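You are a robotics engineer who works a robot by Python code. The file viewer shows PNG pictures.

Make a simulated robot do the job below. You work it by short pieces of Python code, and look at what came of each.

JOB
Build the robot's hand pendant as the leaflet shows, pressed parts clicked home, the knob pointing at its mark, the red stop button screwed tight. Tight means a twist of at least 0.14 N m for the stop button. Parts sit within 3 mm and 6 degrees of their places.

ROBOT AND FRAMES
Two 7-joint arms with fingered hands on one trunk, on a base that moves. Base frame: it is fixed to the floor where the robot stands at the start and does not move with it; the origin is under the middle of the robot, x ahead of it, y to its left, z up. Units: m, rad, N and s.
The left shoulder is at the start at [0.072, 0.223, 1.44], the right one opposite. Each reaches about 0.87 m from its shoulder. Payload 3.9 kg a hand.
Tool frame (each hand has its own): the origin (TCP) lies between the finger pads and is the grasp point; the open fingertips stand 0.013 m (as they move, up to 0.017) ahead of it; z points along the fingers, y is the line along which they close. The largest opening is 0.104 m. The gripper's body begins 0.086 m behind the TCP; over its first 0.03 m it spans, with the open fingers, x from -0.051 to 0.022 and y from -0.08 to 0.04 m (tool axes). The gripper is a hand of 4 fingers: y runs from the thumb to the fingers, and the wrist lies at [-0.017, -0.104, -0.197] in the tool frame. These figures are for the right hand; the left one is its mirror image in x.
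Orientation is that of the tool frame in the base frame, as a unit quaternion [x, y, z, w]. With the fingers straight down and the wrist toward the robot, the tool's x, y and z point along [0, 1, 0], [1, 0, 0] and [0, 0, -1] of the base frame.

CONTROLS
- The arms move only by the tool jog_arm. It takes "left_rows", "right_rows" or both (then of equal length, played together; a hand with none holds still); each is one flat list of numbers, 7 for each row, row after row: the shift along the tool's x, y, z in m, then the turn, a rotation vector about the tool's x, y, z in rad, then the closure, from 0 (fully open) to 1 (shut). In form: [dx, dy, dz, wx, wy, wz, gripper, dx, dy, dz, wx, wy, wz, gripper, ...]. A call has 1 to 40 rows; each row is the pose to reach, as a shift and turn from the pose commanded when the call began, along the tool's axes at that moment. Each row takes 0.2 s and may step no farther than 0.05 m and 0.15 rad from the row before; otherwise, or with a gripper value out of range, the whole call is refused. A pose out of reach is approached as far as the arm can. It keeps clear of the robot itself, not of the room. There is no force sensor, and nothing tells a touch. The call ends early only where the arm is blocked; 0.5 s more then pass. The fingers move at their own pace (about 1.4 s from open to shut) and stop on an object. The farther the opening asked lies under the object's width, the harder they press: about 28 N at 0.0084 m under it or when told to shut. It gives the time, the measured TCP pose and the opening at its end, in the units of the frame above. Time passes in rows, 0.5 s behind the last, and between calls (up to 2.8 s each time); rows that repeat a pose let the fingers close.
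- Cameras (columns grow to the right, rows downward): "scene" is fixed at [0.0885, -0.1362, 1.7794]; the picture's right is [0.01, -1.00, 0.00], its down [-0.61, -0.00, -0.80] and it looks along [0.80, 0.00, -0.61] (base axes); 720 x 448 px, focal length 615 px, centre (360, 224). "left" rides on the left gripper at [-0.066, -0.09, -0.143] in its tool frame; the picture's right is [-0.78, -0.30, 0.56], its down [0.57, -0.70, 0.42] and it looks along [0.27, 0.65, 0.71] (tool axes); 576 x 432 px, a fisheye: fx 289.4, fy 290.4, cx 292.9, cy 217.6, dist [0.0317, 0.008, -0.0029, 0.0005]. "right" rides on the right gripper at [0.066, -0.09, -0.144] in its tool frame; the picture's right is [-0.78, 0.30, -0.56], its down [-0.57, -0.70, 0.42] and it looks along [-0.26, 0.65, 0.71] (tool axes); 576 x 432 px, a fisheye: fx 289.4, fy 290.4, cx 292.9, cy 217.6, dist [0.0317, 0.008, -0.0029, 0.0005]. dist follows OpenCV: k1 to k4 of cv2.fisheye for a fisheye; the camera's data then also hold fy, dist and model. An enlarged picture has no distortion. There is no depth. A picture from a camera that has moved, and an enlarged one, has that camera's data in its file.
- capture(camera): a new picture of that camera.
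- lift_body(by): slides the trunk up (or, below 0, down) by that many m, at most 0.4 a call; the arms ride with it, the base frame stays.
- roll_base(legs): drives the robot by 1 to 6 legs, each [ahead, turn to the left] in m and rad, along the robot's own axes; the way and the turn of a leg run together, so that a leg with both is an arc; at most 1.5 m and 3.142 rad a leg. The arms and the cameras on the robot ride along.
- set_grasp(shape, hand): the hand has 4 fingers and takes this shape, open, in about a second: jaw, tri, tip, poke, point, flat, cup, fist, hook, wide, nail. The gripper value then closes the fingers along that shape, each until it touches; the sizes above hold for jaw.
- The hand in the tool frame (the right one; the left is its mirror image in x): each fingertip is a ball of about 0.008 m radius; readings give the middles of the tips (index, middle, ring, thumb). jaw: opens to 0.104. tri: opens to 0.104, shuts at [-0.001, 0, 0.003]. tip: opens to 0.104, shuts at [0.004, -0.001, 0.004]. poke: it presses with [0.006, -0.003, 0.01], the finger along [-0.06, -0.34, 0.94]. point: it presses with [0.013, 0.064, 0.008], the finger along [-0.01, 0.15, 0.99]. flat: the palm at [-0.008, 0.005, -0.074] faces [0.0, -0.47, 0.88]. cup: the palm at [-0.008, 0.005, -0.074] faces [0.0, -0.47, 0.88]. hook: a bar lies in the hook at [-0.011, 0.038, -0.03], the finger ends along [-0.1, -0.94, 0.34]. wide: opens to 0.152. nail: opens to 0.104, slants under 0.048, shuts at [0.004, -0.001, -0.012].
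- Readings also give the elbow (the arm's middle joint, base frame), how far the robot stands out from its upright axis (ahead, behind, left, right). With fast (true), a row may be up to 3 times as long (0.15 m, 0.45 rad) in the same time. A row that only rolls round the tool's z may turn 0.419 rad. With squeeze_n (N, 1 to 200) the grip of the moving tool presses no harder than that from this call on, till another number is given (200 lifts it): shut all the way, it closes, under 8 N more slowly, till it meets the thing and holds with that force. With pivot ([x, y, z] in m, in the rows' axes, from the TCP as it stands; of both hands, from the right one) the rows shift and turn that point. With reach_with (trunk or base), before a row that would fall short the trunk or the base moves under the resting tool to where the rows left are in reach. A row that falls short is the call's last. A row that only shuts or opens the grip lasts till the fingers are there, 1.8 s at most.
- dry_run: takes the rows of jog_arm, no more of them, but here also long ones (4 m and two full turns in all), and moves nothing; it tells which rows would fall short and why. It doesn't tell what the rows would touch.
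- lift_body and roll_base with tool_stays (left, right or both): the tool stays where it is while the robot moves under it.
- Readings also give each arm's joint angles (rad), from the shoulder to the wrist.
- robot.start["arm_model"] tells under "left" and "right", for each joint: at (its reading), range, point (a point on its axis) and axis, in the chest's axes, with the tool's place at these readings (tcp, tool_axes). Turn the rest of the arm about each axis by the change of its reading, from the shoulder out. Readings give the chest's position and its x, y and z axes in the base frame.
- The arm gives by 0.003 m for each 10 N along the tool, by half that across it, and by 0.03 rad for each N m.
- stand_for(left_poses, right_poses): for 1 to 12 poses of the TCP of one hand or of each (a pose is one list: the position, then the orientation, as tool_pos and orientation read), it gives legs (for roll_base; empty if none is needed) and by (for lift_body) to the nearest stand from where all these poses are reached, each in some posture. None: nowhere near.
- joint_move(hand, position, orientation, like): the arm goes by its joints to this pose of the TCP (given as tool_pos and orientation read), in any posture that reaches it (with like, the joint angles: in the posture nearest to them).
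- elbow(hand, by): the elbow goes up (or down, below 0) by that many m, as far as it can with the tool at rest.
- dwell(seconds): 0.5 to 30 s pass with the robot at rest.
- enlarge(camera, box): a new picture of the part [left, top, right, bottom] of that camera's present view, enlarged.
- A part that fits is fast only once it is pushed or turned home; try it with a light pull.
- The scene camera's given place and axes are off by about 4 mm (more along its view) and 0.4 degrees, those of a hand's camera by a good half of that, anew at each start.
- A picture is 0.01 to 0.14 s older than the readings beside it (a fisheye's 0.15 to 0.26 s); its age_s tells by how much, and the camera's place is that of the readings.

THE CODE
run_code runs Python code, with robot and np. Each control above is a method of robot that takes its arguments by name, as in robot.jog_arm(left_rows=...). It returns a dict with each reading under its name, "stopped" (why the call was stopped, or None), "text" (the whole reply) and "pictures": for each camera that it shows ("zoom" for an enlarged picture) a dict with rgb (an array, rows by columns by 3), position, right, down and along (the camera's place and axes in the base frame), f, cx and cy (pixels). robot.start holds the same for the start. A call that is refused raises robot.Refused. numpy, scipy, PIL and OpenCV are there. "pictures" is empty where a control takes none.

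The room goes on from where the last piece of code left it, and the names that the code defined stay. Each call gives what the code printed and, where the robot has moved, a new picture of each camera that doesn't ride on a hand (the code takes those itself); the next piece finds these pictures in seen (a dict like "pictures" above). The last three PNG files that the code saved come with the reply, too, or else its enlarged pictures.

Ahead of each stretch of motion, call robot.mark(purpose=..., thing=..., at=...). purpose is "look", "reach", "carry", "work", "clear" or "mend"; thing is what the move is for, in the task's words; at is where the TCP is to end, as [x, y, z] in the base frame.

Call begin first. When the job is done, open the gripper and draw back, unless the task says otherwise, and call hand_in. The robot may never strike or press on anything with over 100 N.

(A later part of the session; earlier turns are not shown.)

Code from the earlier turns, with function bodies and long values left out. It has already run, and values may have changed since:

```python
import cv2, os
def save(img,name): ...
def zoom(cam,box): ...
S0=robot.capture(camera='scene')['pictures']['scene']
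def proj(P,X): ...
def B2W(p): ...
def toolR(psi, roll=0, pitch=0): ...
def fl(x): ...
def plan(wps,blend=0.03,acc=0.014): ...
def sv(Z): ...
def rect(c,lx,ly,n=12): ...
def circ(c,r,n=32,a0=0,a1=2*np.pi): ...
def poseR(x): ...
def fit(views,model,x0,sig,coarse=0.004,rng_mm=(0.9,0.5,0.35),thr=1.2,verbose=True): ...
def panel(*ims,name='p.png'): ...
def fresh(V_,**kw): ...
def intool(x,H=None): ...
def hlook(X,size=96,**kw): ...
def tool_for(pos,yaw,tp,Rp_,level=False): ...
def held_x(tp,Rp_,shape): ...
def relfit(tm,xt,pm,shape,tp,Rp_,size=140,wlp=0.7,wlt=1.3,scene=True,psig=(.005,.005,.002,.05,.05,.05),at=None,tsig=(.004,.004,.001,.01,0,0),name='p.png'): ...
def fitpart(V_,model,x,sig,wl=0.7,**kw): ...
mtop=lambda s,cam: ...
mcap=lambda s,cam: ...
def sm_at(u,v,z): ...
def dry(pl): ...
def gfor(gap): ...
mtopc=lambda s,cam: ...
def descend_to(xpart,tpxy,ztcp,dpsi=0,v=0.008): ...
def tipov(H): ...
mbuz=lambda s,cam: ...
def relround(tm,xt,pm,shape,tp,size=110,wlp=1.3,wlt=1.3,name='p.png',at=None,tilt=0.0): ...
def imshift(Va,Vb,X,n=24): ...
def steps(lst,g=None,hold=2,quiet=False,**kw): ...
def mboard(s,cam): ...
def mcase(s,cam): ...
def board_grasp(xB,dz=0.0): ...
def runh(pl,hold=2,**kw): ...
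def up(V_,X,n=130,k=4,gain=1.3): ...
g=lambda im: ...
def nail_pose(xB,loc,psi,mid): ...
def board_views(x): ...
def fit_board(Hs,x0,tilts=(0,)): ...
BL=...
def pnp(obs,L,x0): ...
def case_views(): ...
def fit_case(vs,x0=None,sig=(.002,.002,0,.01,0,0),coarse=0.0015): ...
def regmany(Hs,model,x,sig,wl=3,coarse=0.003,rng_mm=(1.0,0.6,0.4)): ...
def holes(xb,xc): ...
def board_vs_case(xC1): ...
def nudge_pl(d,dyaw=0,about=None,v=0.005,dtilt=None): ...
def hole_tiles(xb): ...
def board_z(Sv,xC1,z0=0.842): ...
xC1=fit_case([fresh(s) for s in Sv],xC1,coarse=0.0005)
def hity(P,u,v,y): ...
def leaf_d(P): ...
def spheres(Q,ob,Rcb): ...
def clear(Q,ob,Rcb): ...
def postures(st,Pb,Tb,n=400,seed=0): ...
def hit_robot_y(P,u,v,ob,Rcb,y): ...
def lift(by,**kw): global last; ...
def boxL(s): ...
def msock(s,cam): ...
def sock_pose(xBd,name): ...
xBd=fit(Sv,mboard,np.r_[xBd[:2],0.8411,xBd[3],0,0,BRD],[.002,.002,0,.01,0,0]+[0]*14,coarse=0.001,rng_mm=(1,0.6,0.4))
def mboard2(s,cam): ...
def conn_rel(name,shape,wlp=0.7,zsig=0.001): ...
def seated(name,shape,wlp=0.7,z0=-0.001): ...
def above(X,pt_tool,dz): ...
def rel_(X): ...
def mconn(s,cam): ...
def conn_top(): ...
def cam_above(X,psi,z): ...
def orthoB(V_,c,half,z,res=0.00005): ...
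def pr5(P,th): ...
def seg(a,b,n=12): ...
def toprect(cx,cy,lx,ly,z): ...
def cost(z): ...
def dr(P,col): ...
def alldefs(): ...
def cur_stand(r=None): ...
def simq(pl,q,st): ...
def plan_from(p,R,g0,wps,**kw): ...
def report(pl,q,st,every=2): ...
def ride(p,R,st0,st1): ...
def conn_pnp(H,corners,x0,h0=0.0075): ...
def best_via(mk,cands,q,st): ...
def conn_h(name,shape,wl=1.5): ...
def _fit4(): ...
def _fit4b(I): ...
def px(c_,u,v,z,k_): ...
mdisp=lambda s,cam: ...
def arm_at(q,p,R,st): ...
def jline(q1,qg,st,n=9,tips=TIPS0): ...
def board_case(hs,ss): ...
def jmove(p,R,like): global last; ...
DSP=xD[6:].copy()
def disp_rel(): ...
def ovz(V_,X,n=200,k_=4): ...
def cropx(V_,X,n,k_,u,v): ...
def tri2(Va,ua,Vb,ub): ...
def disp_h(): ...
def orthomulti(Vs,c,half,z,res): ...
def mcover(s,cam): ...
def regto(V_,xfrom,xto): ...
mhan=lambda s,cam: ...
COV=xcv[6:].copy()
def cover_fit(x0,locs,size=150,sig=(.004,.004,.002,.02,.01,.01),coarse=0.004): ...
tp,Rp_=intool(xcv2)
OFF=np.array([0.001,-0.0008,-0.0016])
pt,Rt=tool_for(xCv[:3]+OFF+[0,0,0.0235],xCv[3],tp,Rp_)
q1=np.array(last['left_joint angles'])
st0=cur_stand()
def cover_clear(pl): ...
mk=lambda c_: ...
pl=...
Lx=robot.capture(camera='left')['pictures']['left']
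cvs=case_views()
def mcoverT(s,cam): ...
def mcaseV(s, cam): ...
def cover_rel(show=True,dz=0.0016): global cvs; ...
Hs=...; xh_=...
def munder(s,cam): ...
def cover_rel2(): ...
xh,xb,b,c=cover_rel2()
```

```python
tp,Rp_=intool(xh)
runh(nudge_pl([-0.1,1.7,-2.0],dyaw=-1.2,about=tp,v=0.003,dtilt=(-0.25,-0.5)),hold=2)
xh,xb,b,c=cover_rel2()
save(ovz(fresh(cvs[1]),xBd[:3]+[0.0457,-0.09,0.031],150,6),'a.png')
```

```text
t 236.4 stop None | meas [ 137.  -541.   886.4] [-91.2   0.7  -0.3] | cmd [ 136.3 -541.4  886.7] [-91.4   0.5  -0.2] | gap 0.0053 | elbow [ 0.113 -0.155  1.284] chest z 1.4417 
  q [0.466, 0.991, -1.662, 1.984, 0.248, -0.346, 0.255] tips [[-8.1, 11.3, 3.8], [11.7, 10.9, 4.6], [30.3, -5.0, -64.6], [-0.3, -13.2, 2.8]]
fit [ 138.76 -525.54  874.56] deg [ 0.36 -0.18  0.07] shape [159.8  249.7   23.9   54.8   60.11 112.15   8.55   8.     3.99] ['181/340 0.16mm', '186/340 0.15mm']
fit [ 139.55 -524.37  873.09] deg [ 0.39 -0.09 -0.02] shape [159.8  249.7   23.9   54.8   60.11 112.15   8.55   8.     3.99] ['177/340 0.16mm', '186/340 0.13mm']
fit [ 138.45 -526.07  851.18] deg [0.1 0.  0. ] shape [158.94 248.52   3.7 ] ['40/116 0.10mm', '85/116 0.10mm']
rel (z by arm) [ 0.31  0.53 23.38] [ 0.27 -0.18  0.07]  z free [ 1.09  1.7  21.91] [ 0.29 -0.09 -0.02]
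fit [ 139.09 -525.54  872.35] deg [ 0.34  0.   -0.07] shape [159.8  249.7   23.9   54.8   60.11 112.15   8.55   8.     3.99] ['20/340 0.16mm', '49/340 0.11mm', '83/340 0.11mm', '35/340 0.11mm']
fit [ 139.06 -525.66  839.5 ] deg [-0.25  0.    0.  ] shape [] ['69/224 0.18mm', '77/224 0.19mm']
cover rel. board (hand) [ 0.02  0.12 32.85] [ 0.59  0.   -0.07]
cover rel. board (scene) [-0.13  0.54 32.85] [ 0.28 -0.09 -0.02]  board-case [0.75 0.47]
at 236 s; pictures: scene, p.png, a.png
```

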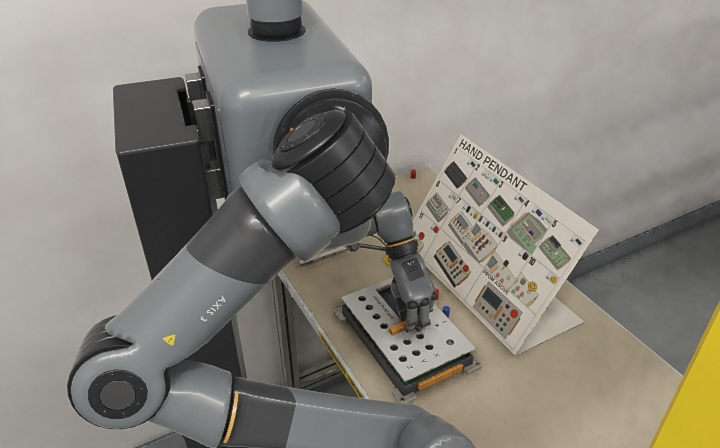

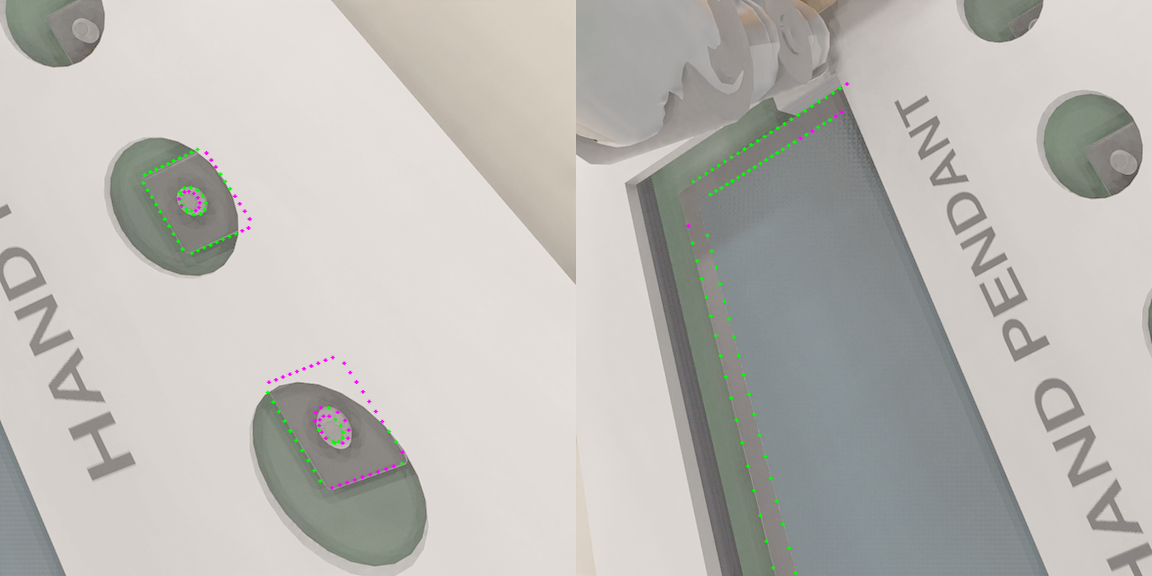

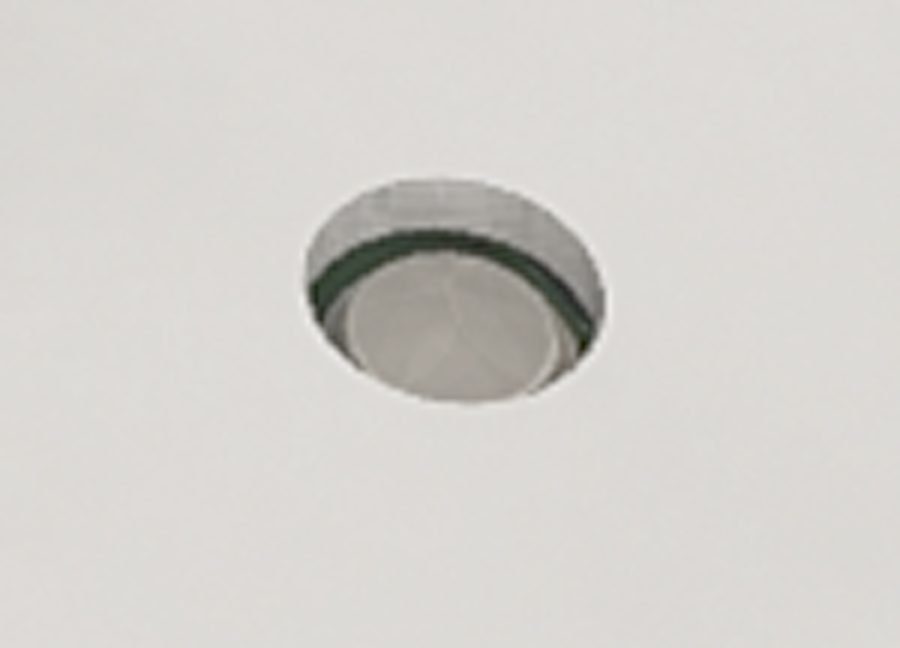

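```python
runh(nudge_pl([-0.3,-0.5,-14.5],dyaw=-0.3,about=tp,v=0.004),hold=2)
xh,xb,b,c=cover_rel2()
save(np.vstack([g(cv2.resize(v['rgb'],None,fx=1.5,fy=1.5,interpolation=cv2.INTER_CUBIC)) for v in cvs]),'a.png')
```

```text
t 237.7 stop None | meas [ 136.5 -541.   872.2] [-91.8   0.5  -0.4] | cmd [ 135.9 -541.9  872.2] [-91.7   0.5  -0.2] | gap 0.0052 | elbow [ 0.111 -0.154  1.273] chest z 1.4417 
  q [0.461, 0.962, -1.667, 1.929, 0.251, -0.318, 0.241] tips [[-8.1, 11.3, 3.8], [11.7, 10.9, 4.6], [30.3, -5.0, -64.6], [1.4, -13.2, 3.2]]
fit [ 139.71 -525.42  860.32] deg [-1.42  0.44  0.36] shape [159.8  249.7   23.9   54.8   60.11 112.15   8.55   8.     3.99] ['151/340 0.17mm', '196/340 0.14mm']
fit [ 140.34 -524.48  859.13] deg [-1.39  0.52  0.28] shape [159.8  249.7   23.9   54.8   60.11 112.15   8.55   8.     3.99] ['152/340 0.17mm', '198/340 0.14mm']
fit [ 138.45 -526.17  851.18] deg [0.1 0.  0. ] shape [158.94 248.52   3.7 ] ['37/116 0.13mm', '66/116 0.21mm']
rel (z by arm) [1.26 0.76 9.14] [-1.52  0.44  0.36]  z free [1.89 1.7  7.96] [-1.5   0.52  0.28]
fit [ 139.52 -524.82  859.54] deg [-1.45  0.87  0.62] shape [159.8  249.7   23.9   54.8   60.11 112.15   8.55   8.     3.99] ['24/340 0.16mm', '53/340 0.16mm', '85/340 0.10mm', '39/340 0.16mm']
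fit [ 139.5  -524.42  839.5 ] deg [0.37 0.   0.  ] shape [] ['47/224 0.16mm', '52/224 0.18mm']
cover rel. board (hand) [ 0.01 -0.41 20.04] [-1.81  0.87  0.62]
cover rel. board (scene) [ 0.05 -0.45 20.04] [-1.5   0.52  0.28]  board-case [0.75 0.57]
at 238 s; pictures: scene, p.png, a.png
```

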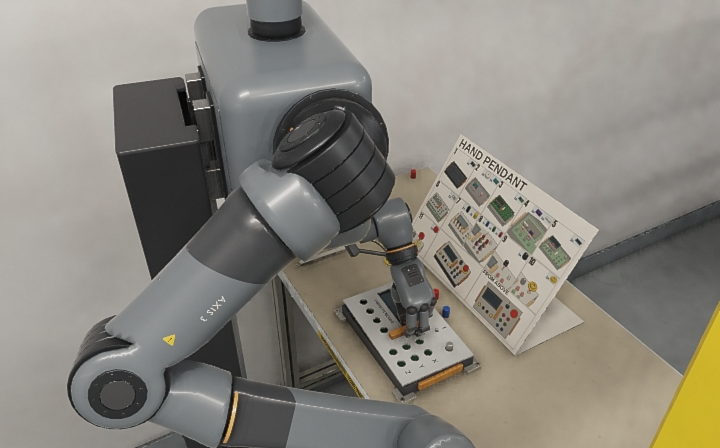

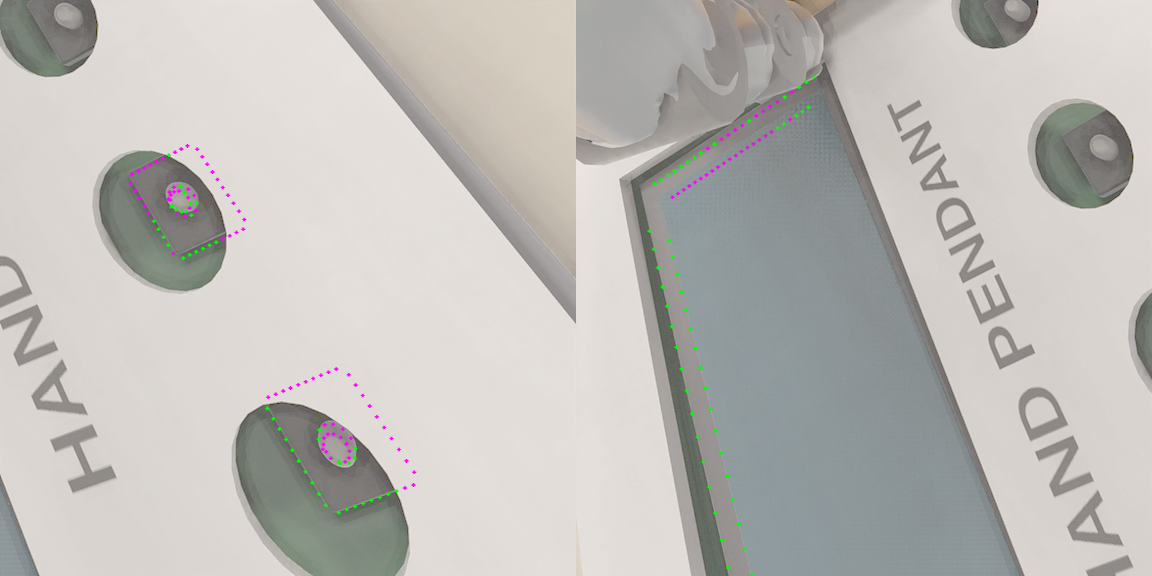

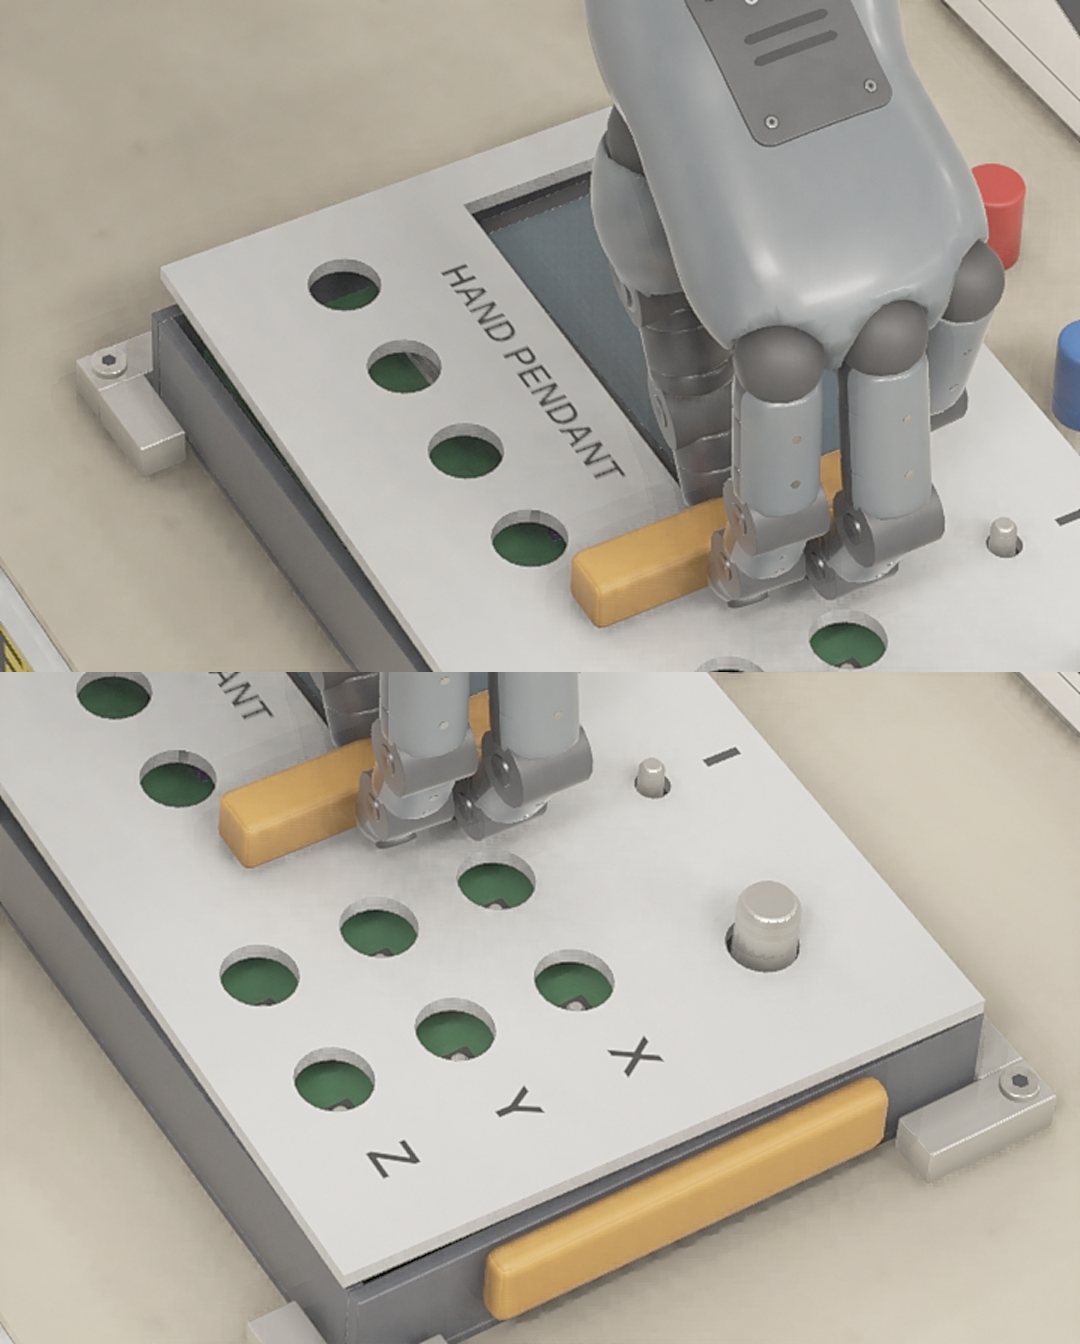

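```python
xe_=b.copy(); xe_[:3]+=OFF; tp,Rp_=intool(xe_); print(tp*1000)
runh(nudge_pl([-1.3,-1.2,0.3],dyaw=1.45,about=tp,v=0.002,dtilt=(-0.4,-0.25)),hold=2)
a,b,c=cover_rel()
```

```text
[  4.239  -15.918   14.6005]
t 239.3 stop None | meas [ 135.7 -541.7  873. ] [-90.3   0.8  -0.6] | cmd [ 134.9 -543.1  872.6] [-90.3   0.8  -0.6] | gap 0.0052 | elbow [ 0.102 -0.156  1.271] chest z 1.4417 
  q [0.421, 0.96, -1.634, 1.934, 0.218, -0.332, 0.258] tips [[-8.1, 11.3, 3.8], [11.7, 10.9, 4.6], [30.3, -5.0, -64.6], [-0.5, -13.2, 2.4]]
fit [ 137.98 -525.66  859.89] deg [ 0.39 -0.08  0.45] shape [159.8  249.7   23.9   54.8   60.11 112.15   8.55   8.     3.99] ['153/340 0.16mm', '200/340 0.14mm']
fit [ 137.91 -525.75  860.  ] deg [ 0.39 -0.09  0.47] shape [159.8  249.7   23.9   54.8   60.11 112.15   8.55   8.     3.99] ['154/340 0.16mm', '200/340 0.14mm']
fit [ 138.27 -526.47  851.18] deg [0.2 0.  0. ] shape [158.94 248.52   3.7 ] ['39/116 0.24mm', '84/116 0.21mm']
rel (z by arm) [-0.29  0.81  8.71] [ 0.19 -0.08  0.45]  z free [-0.36  0.72  8.83] [ 0.19 -0.09  0.47]
at 239 s; pictures: scene, p.png
```

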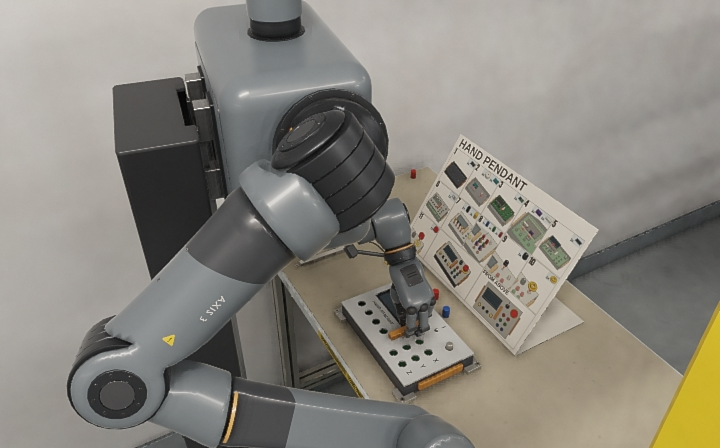

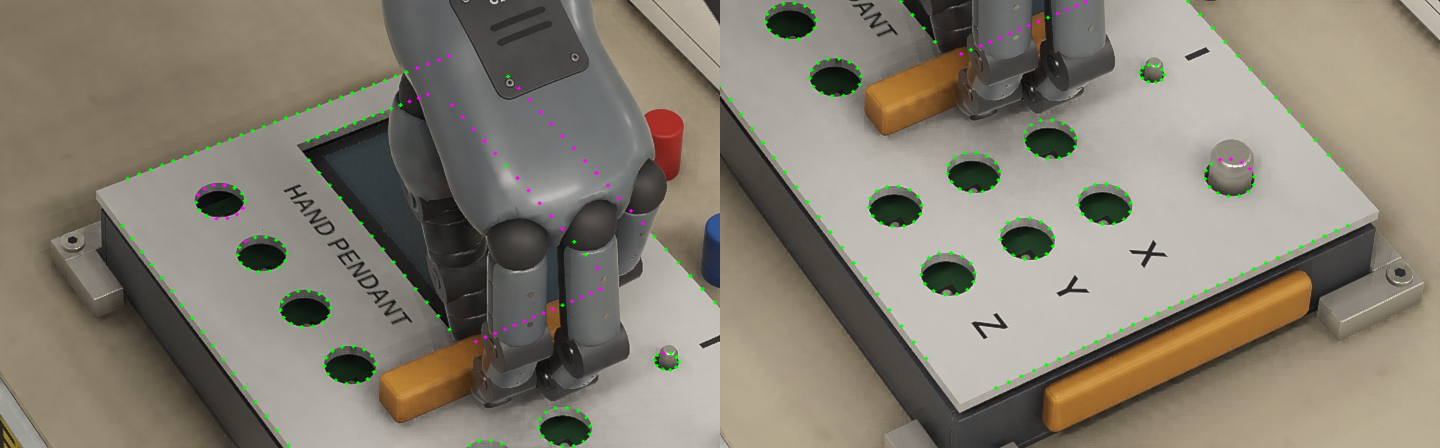

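```python
runh(nudge_pl([0.4,-0.2,-6.5],dyaw=-0.15,about=tp,v=0.002),hold=2)
a,b,c=cover_rel(show=False)
save(np.vstack([g(cv2.resize(v['rgb'],None,fx=1.5,fy=1.5,interpolation=cv2.INTER_CUBIC)) for v in cvs]),'a.png')
```

```text
t 240.6 stop None | meas [ 136.4 -542.9  867. ] [-90.4   0.8  -0.6] | cmd [ 135.3 -543.3  866.1] [-90.4   0.8  -0.6] | gap 0.0054 | elbow [ 0.106 -0.158  1.266] chest z 1.4418 
  q [0.417, 0.948, -1.634, 1.911, 0.218, -0.319, 0.253] tips [[-8.1, 11.3, 3.8], [11.7, 10.9, 4.6], [30.3, -5.0, -64.6], [-0.5, -13.2, 2.4]]
fit [ 139.47 -524.68  853.89] deg [ 0.15 -0.04  0.09] shape [159.8  249.7   23.9   54.8   60.11 112.15   8.55   8.     3.99] ['141/340 0.17mm', '199/340 0.13mm']
fit [ 139.13 -525.17  854.53] deg [ 0.14 -0.09  0.14] shape [159.8  249.7   23.9   54.8   60.11 112.15   8.55   8.     3.99] ['142/340 0.17mm', '199/340 0.13mm']
fit [ 138.4  -526.06  851.18] deg [0.11 0.   0.  ] shape [158.94 248.52   3.7 ] ['24/116 0.03mm', '47/116 0.03mm']
rel (z by arm) [1.07 1.39 2.71] [ 0.04 -0.04  0.09]  z free [0.74 0.89 3.35] [ 0.02 -0.09  0.14]
at 241 s; pictures: scene, a.png
```

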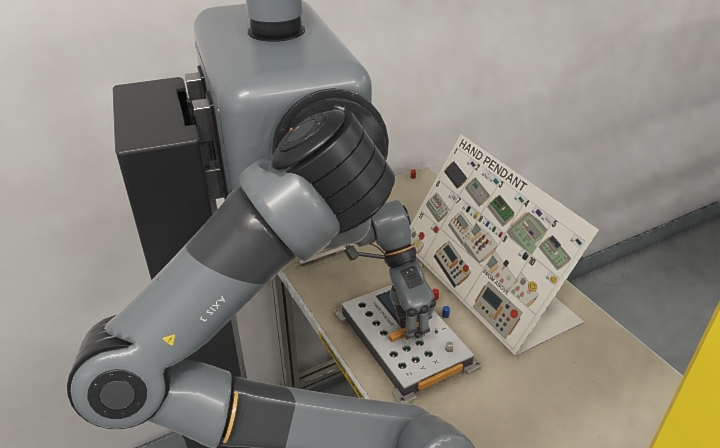

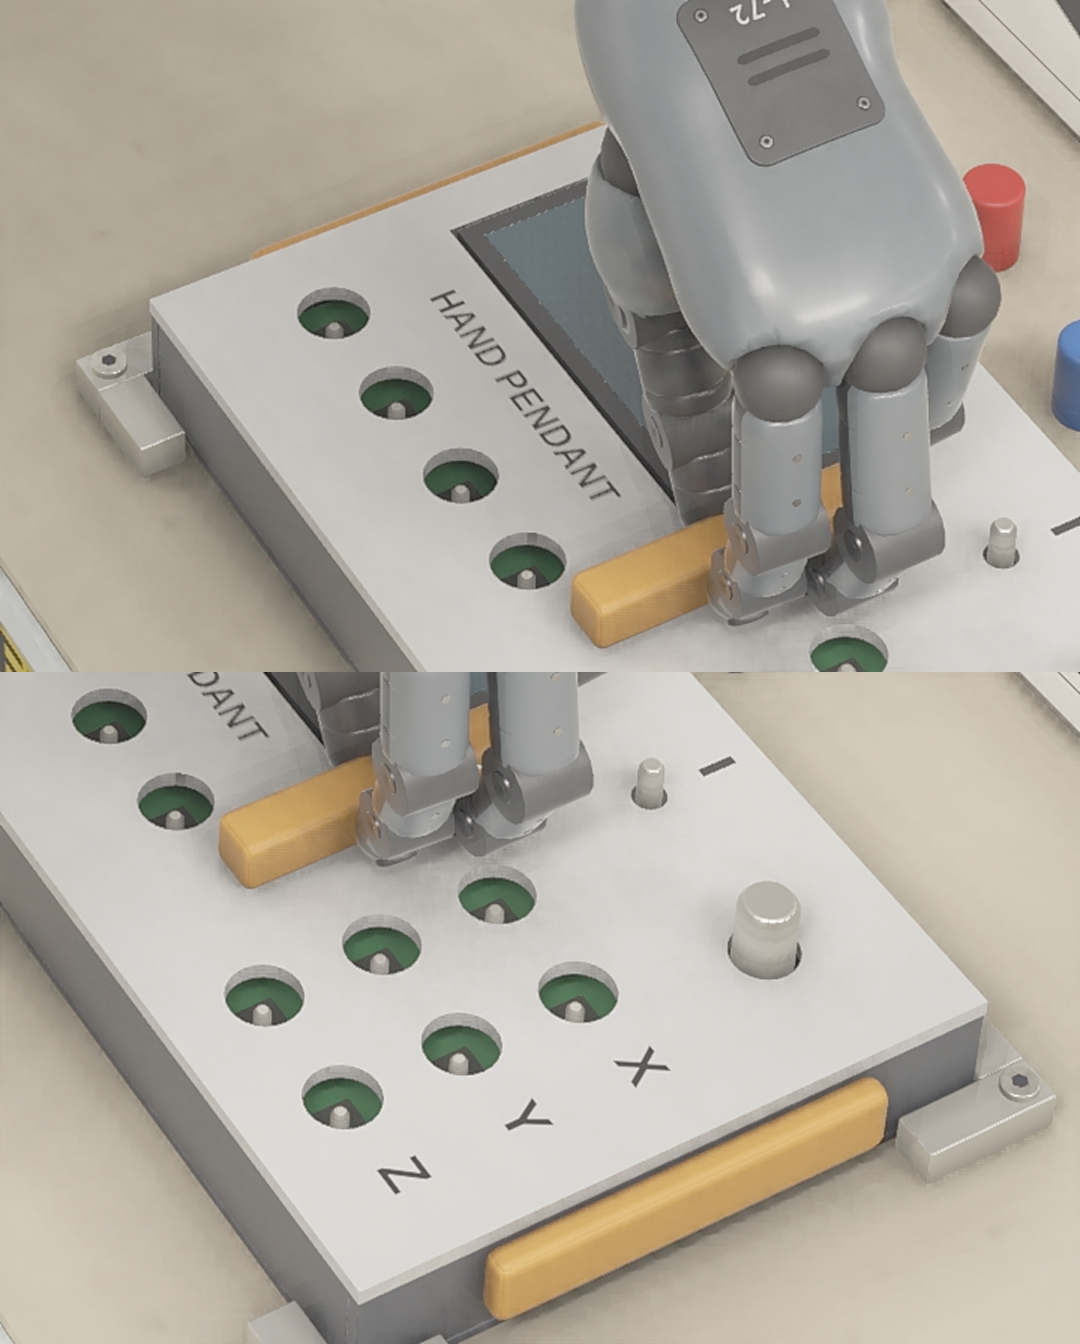

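```python
robot.mark(purpose='work',thing='cover',at=fl(B2W([0.136,-0.543,0.864])))
steps([[0,0,-2.5],[0,0,-5],[0,0,-7.5],[0,0,-9.5]],hold=2)
def cover_z():
    global cvs
    cvs=case_views()
    c=fit([fresh(v,wl=3) for v in cvs],mcaseV,xC1[:9],[.001,.001,0,.003,0,0,0,0,0],coarse=0,rng_mm=(0.8,0.5),verbose=False)
    b=fit([fresh(v,wl=2.5) for v in cvs],mcover,np.r_[0.139,-0.5255,0.8542,0.002,0,0,COV],[.003,.003,.003,.02,.02,.02]+[0]*9,coarse=0.001,rng_mm=(1.2,0.8,0.5))
    d=b[:3]-cvs[0]['position']; d/=d[2]; print('along the ray at z=854.2:',((b[:3]+d*(0.8542-b[2]))*1000).round(2),'case',(c[:2]*1000).round(2))
    return b
b=cover_z()
save(np.vstack([g(cv2.resize(v['rgb'],None,fx=1.5,fy=1.5,interpolation=cv2.INTER_CUBIC)) for v in cvs]),'a.png')
```

```text
t 241.9 stop None | meas [ 135.7 -543.4  867.1] [-90.2   1.   -0.3] | cmd [ 135.3 -543.3  856.6] [-90.4   0.8  -0.6] | gap 0.0063 | elbow [ 0.102 -0.161  1.266] chest z 1.4394 
  q [0.419, 0.939, -1.634, 1.908, 0.22, -0.33, 0.255] tips [[-9.0, 10.3, 2.6], [10.9, 9.9, 3.8], [30.3, -5.0, -64.6], [1.1, -14.3, 3.3]]
fit [ 139.08 -525.3   854.58] deg [ 0.14 -0.1   0.15] shape [159.8  249.7   23.9   54.8   60.11 112.15   8.55   8.     3.99] ['146/340 0.18mm', '202/340 0.13mm']
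along the ray at z=854.2: [ 139.28 -525.01  854.2 ] case [ 138.38 -526.13]
at 242 s; pictures: scene, a.png
```

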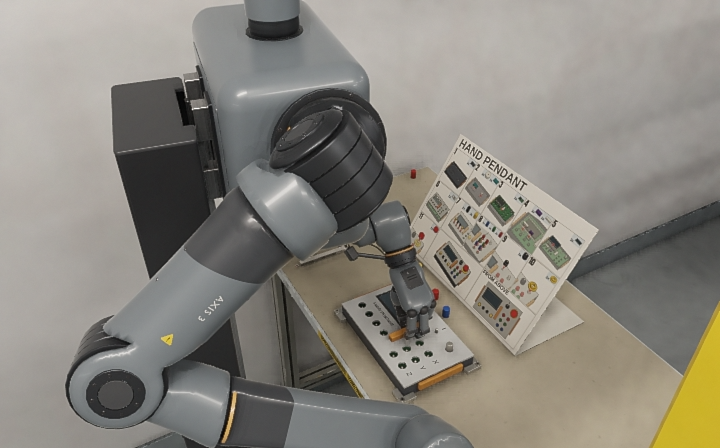

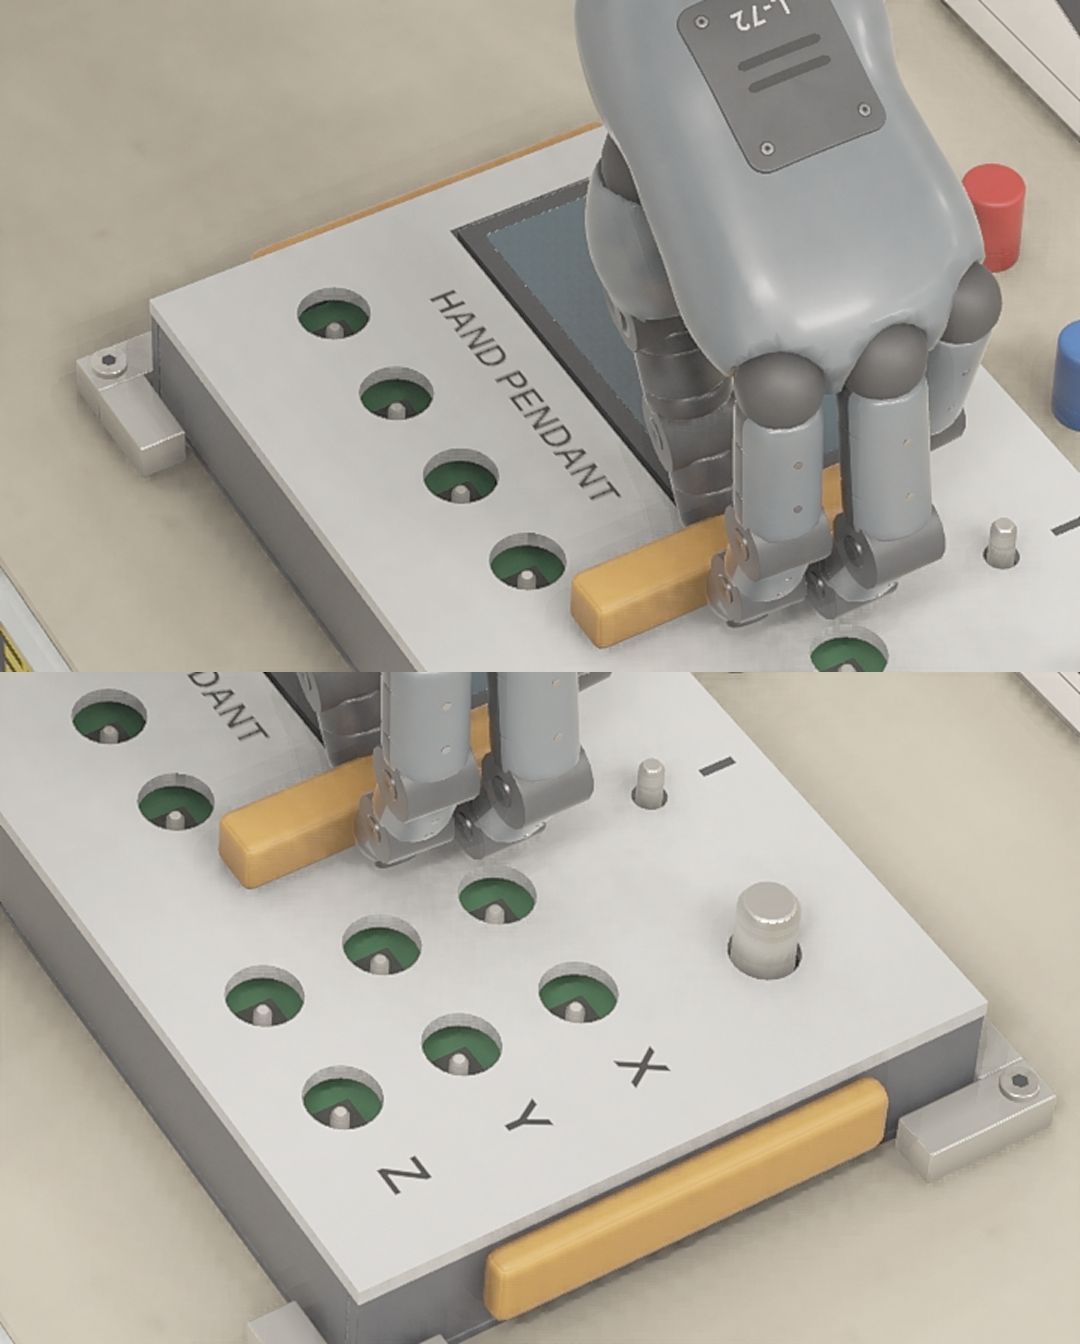

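```python
def szoom(X,w=24,n=3):
    u=proj(sv(S0),np.array(X,float)); h=w*448/720
    return np.mean([zoom('scene',[u[0]-w/2,u[1]-h/2,u[0]+w/2,u[1]+h/2])['rgb'].astype(float) for _ in range(n)],0).astype(np.uint8)
ims=[g(szoom(X_)) for X_ in((0.059,-0.402,0.850),(0.059,-0.650,0.850),(0.218,-0.650,0.850),(0.134,-0.416,0.855))]
save(np.vstack([np.hstack(ims[:2]),np.hstack(ims[2:])]),'a.png')
Hs=[hlook(X_,80) for X_ in((0.062,-0.42,0.85),(0.19,-0.47,0.854),(0.095,-0.443,0.85))]
save(np.hstack([g(h['rgb']) for h in Hs]),'b.png')
```

```text
at 242 s; pictures: a.png, b.png
```

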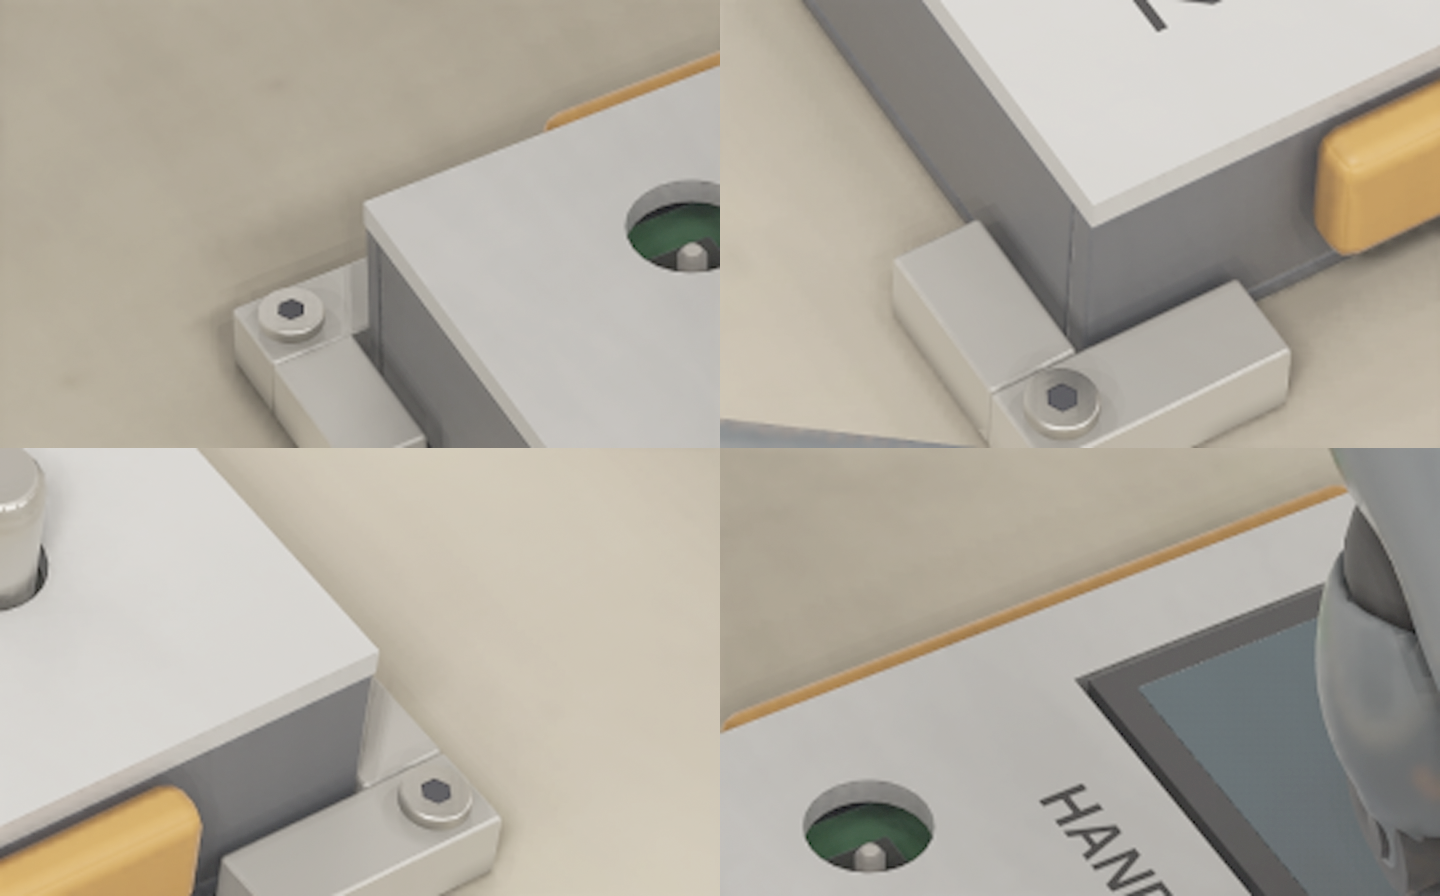

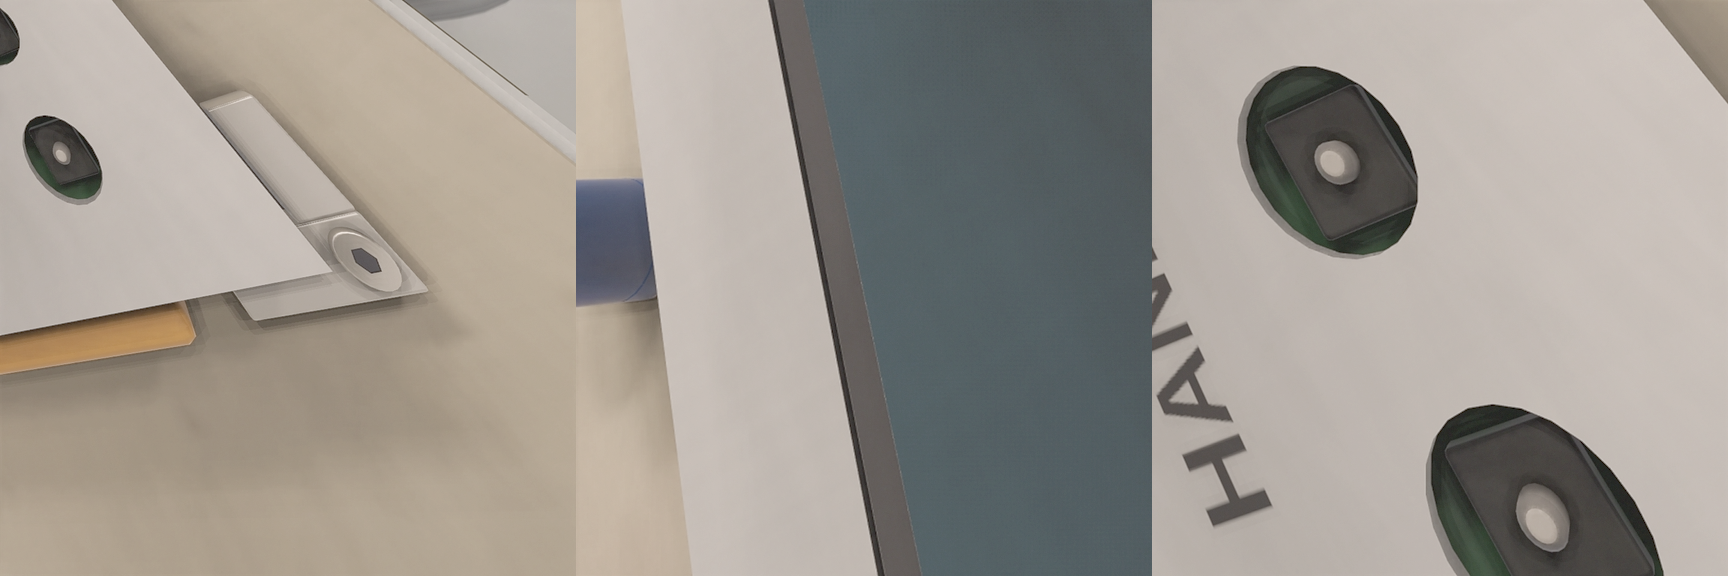

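```python
cv_before=cvs
steps([[0,0,5],[0,0,10],[0,0,12],[0,0,13.5]],hold=2)
b=cover_z()
ims=[g(szoom(X_,n=1)) for X_ in((0.059,-0.402,0.850),(0.059,-0.650,0.850),(0.218,-0.650,0.850),(0.134,-0.416,0.855))]
save(np.vstack([np.hstack(ims[:2]),np.hstack(ims[2:])]),'a.png')
for n_,i,X_ in(('handle R',1,(0.138,-0.66,0.843)),('case corner NR',1,(0.059,-0.648,0.836)),('cover corner NR',1,(0.059,-0.650,0.854)),('stud',1,(0.185,-0.6155,0.87)),('cover NL',0,(0.059,-0.402,0.854)),('glass',0,(0.139,-0.421,0.8556))):
    print(n_,imshift(cv_before[i],cvs[i],X_,n=14))
```

```text
t 243.2 stop None | meas [ 134.8 -542.4  868.1] [-90.4   0.9  -0.6] | cmd [ 135.3 -543.3  870.1] [-90.4   0.8  -0.6] | gap 0.006 | elbow [ 0.101 -0.157  1.267] chest z 1.4397 
  q [0.415, 0.949, -1.632, 1.916, 0.22, -0.326, 0.253] tips [[-7.7, 11.4, 3.1], [10.9, 9.9, 3.8], [30.3, -5.0, -64.6], [1.1, -14.3, 3.3]]
fit [ 138.89 -525.46  854.97] deg [ 0.13 -0.28  0.14] shape [159.8  249.7   23.9   54.8   60.11 112.15   8.55   8.     3.99] ['146/340 0.16mm', '198/340 0.14mm']
along the ray at z=854.2: [ 139.3  -524.86  854.2 ] case [ 138.39 -525.96]
handle R (array([-3.7735,  1.0992]), np.float32(0.9932404))
case corner NR (array([0.1623, 1.8008]), np.float32(0.95584184))
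cover corner NR (array([-0.2   , -0.9817]), np.float32(0.9977189))
stud (array([-0.0364, -0.9584]), np.float32(0.9951989))
cover NL (array([-0.2597,  0.4542]), np.float32(0.98368585))
glass (array([-0.1375,  0.3699]), np.float32(0.9732182))
at 243 s; pictures: scene, a.png
```

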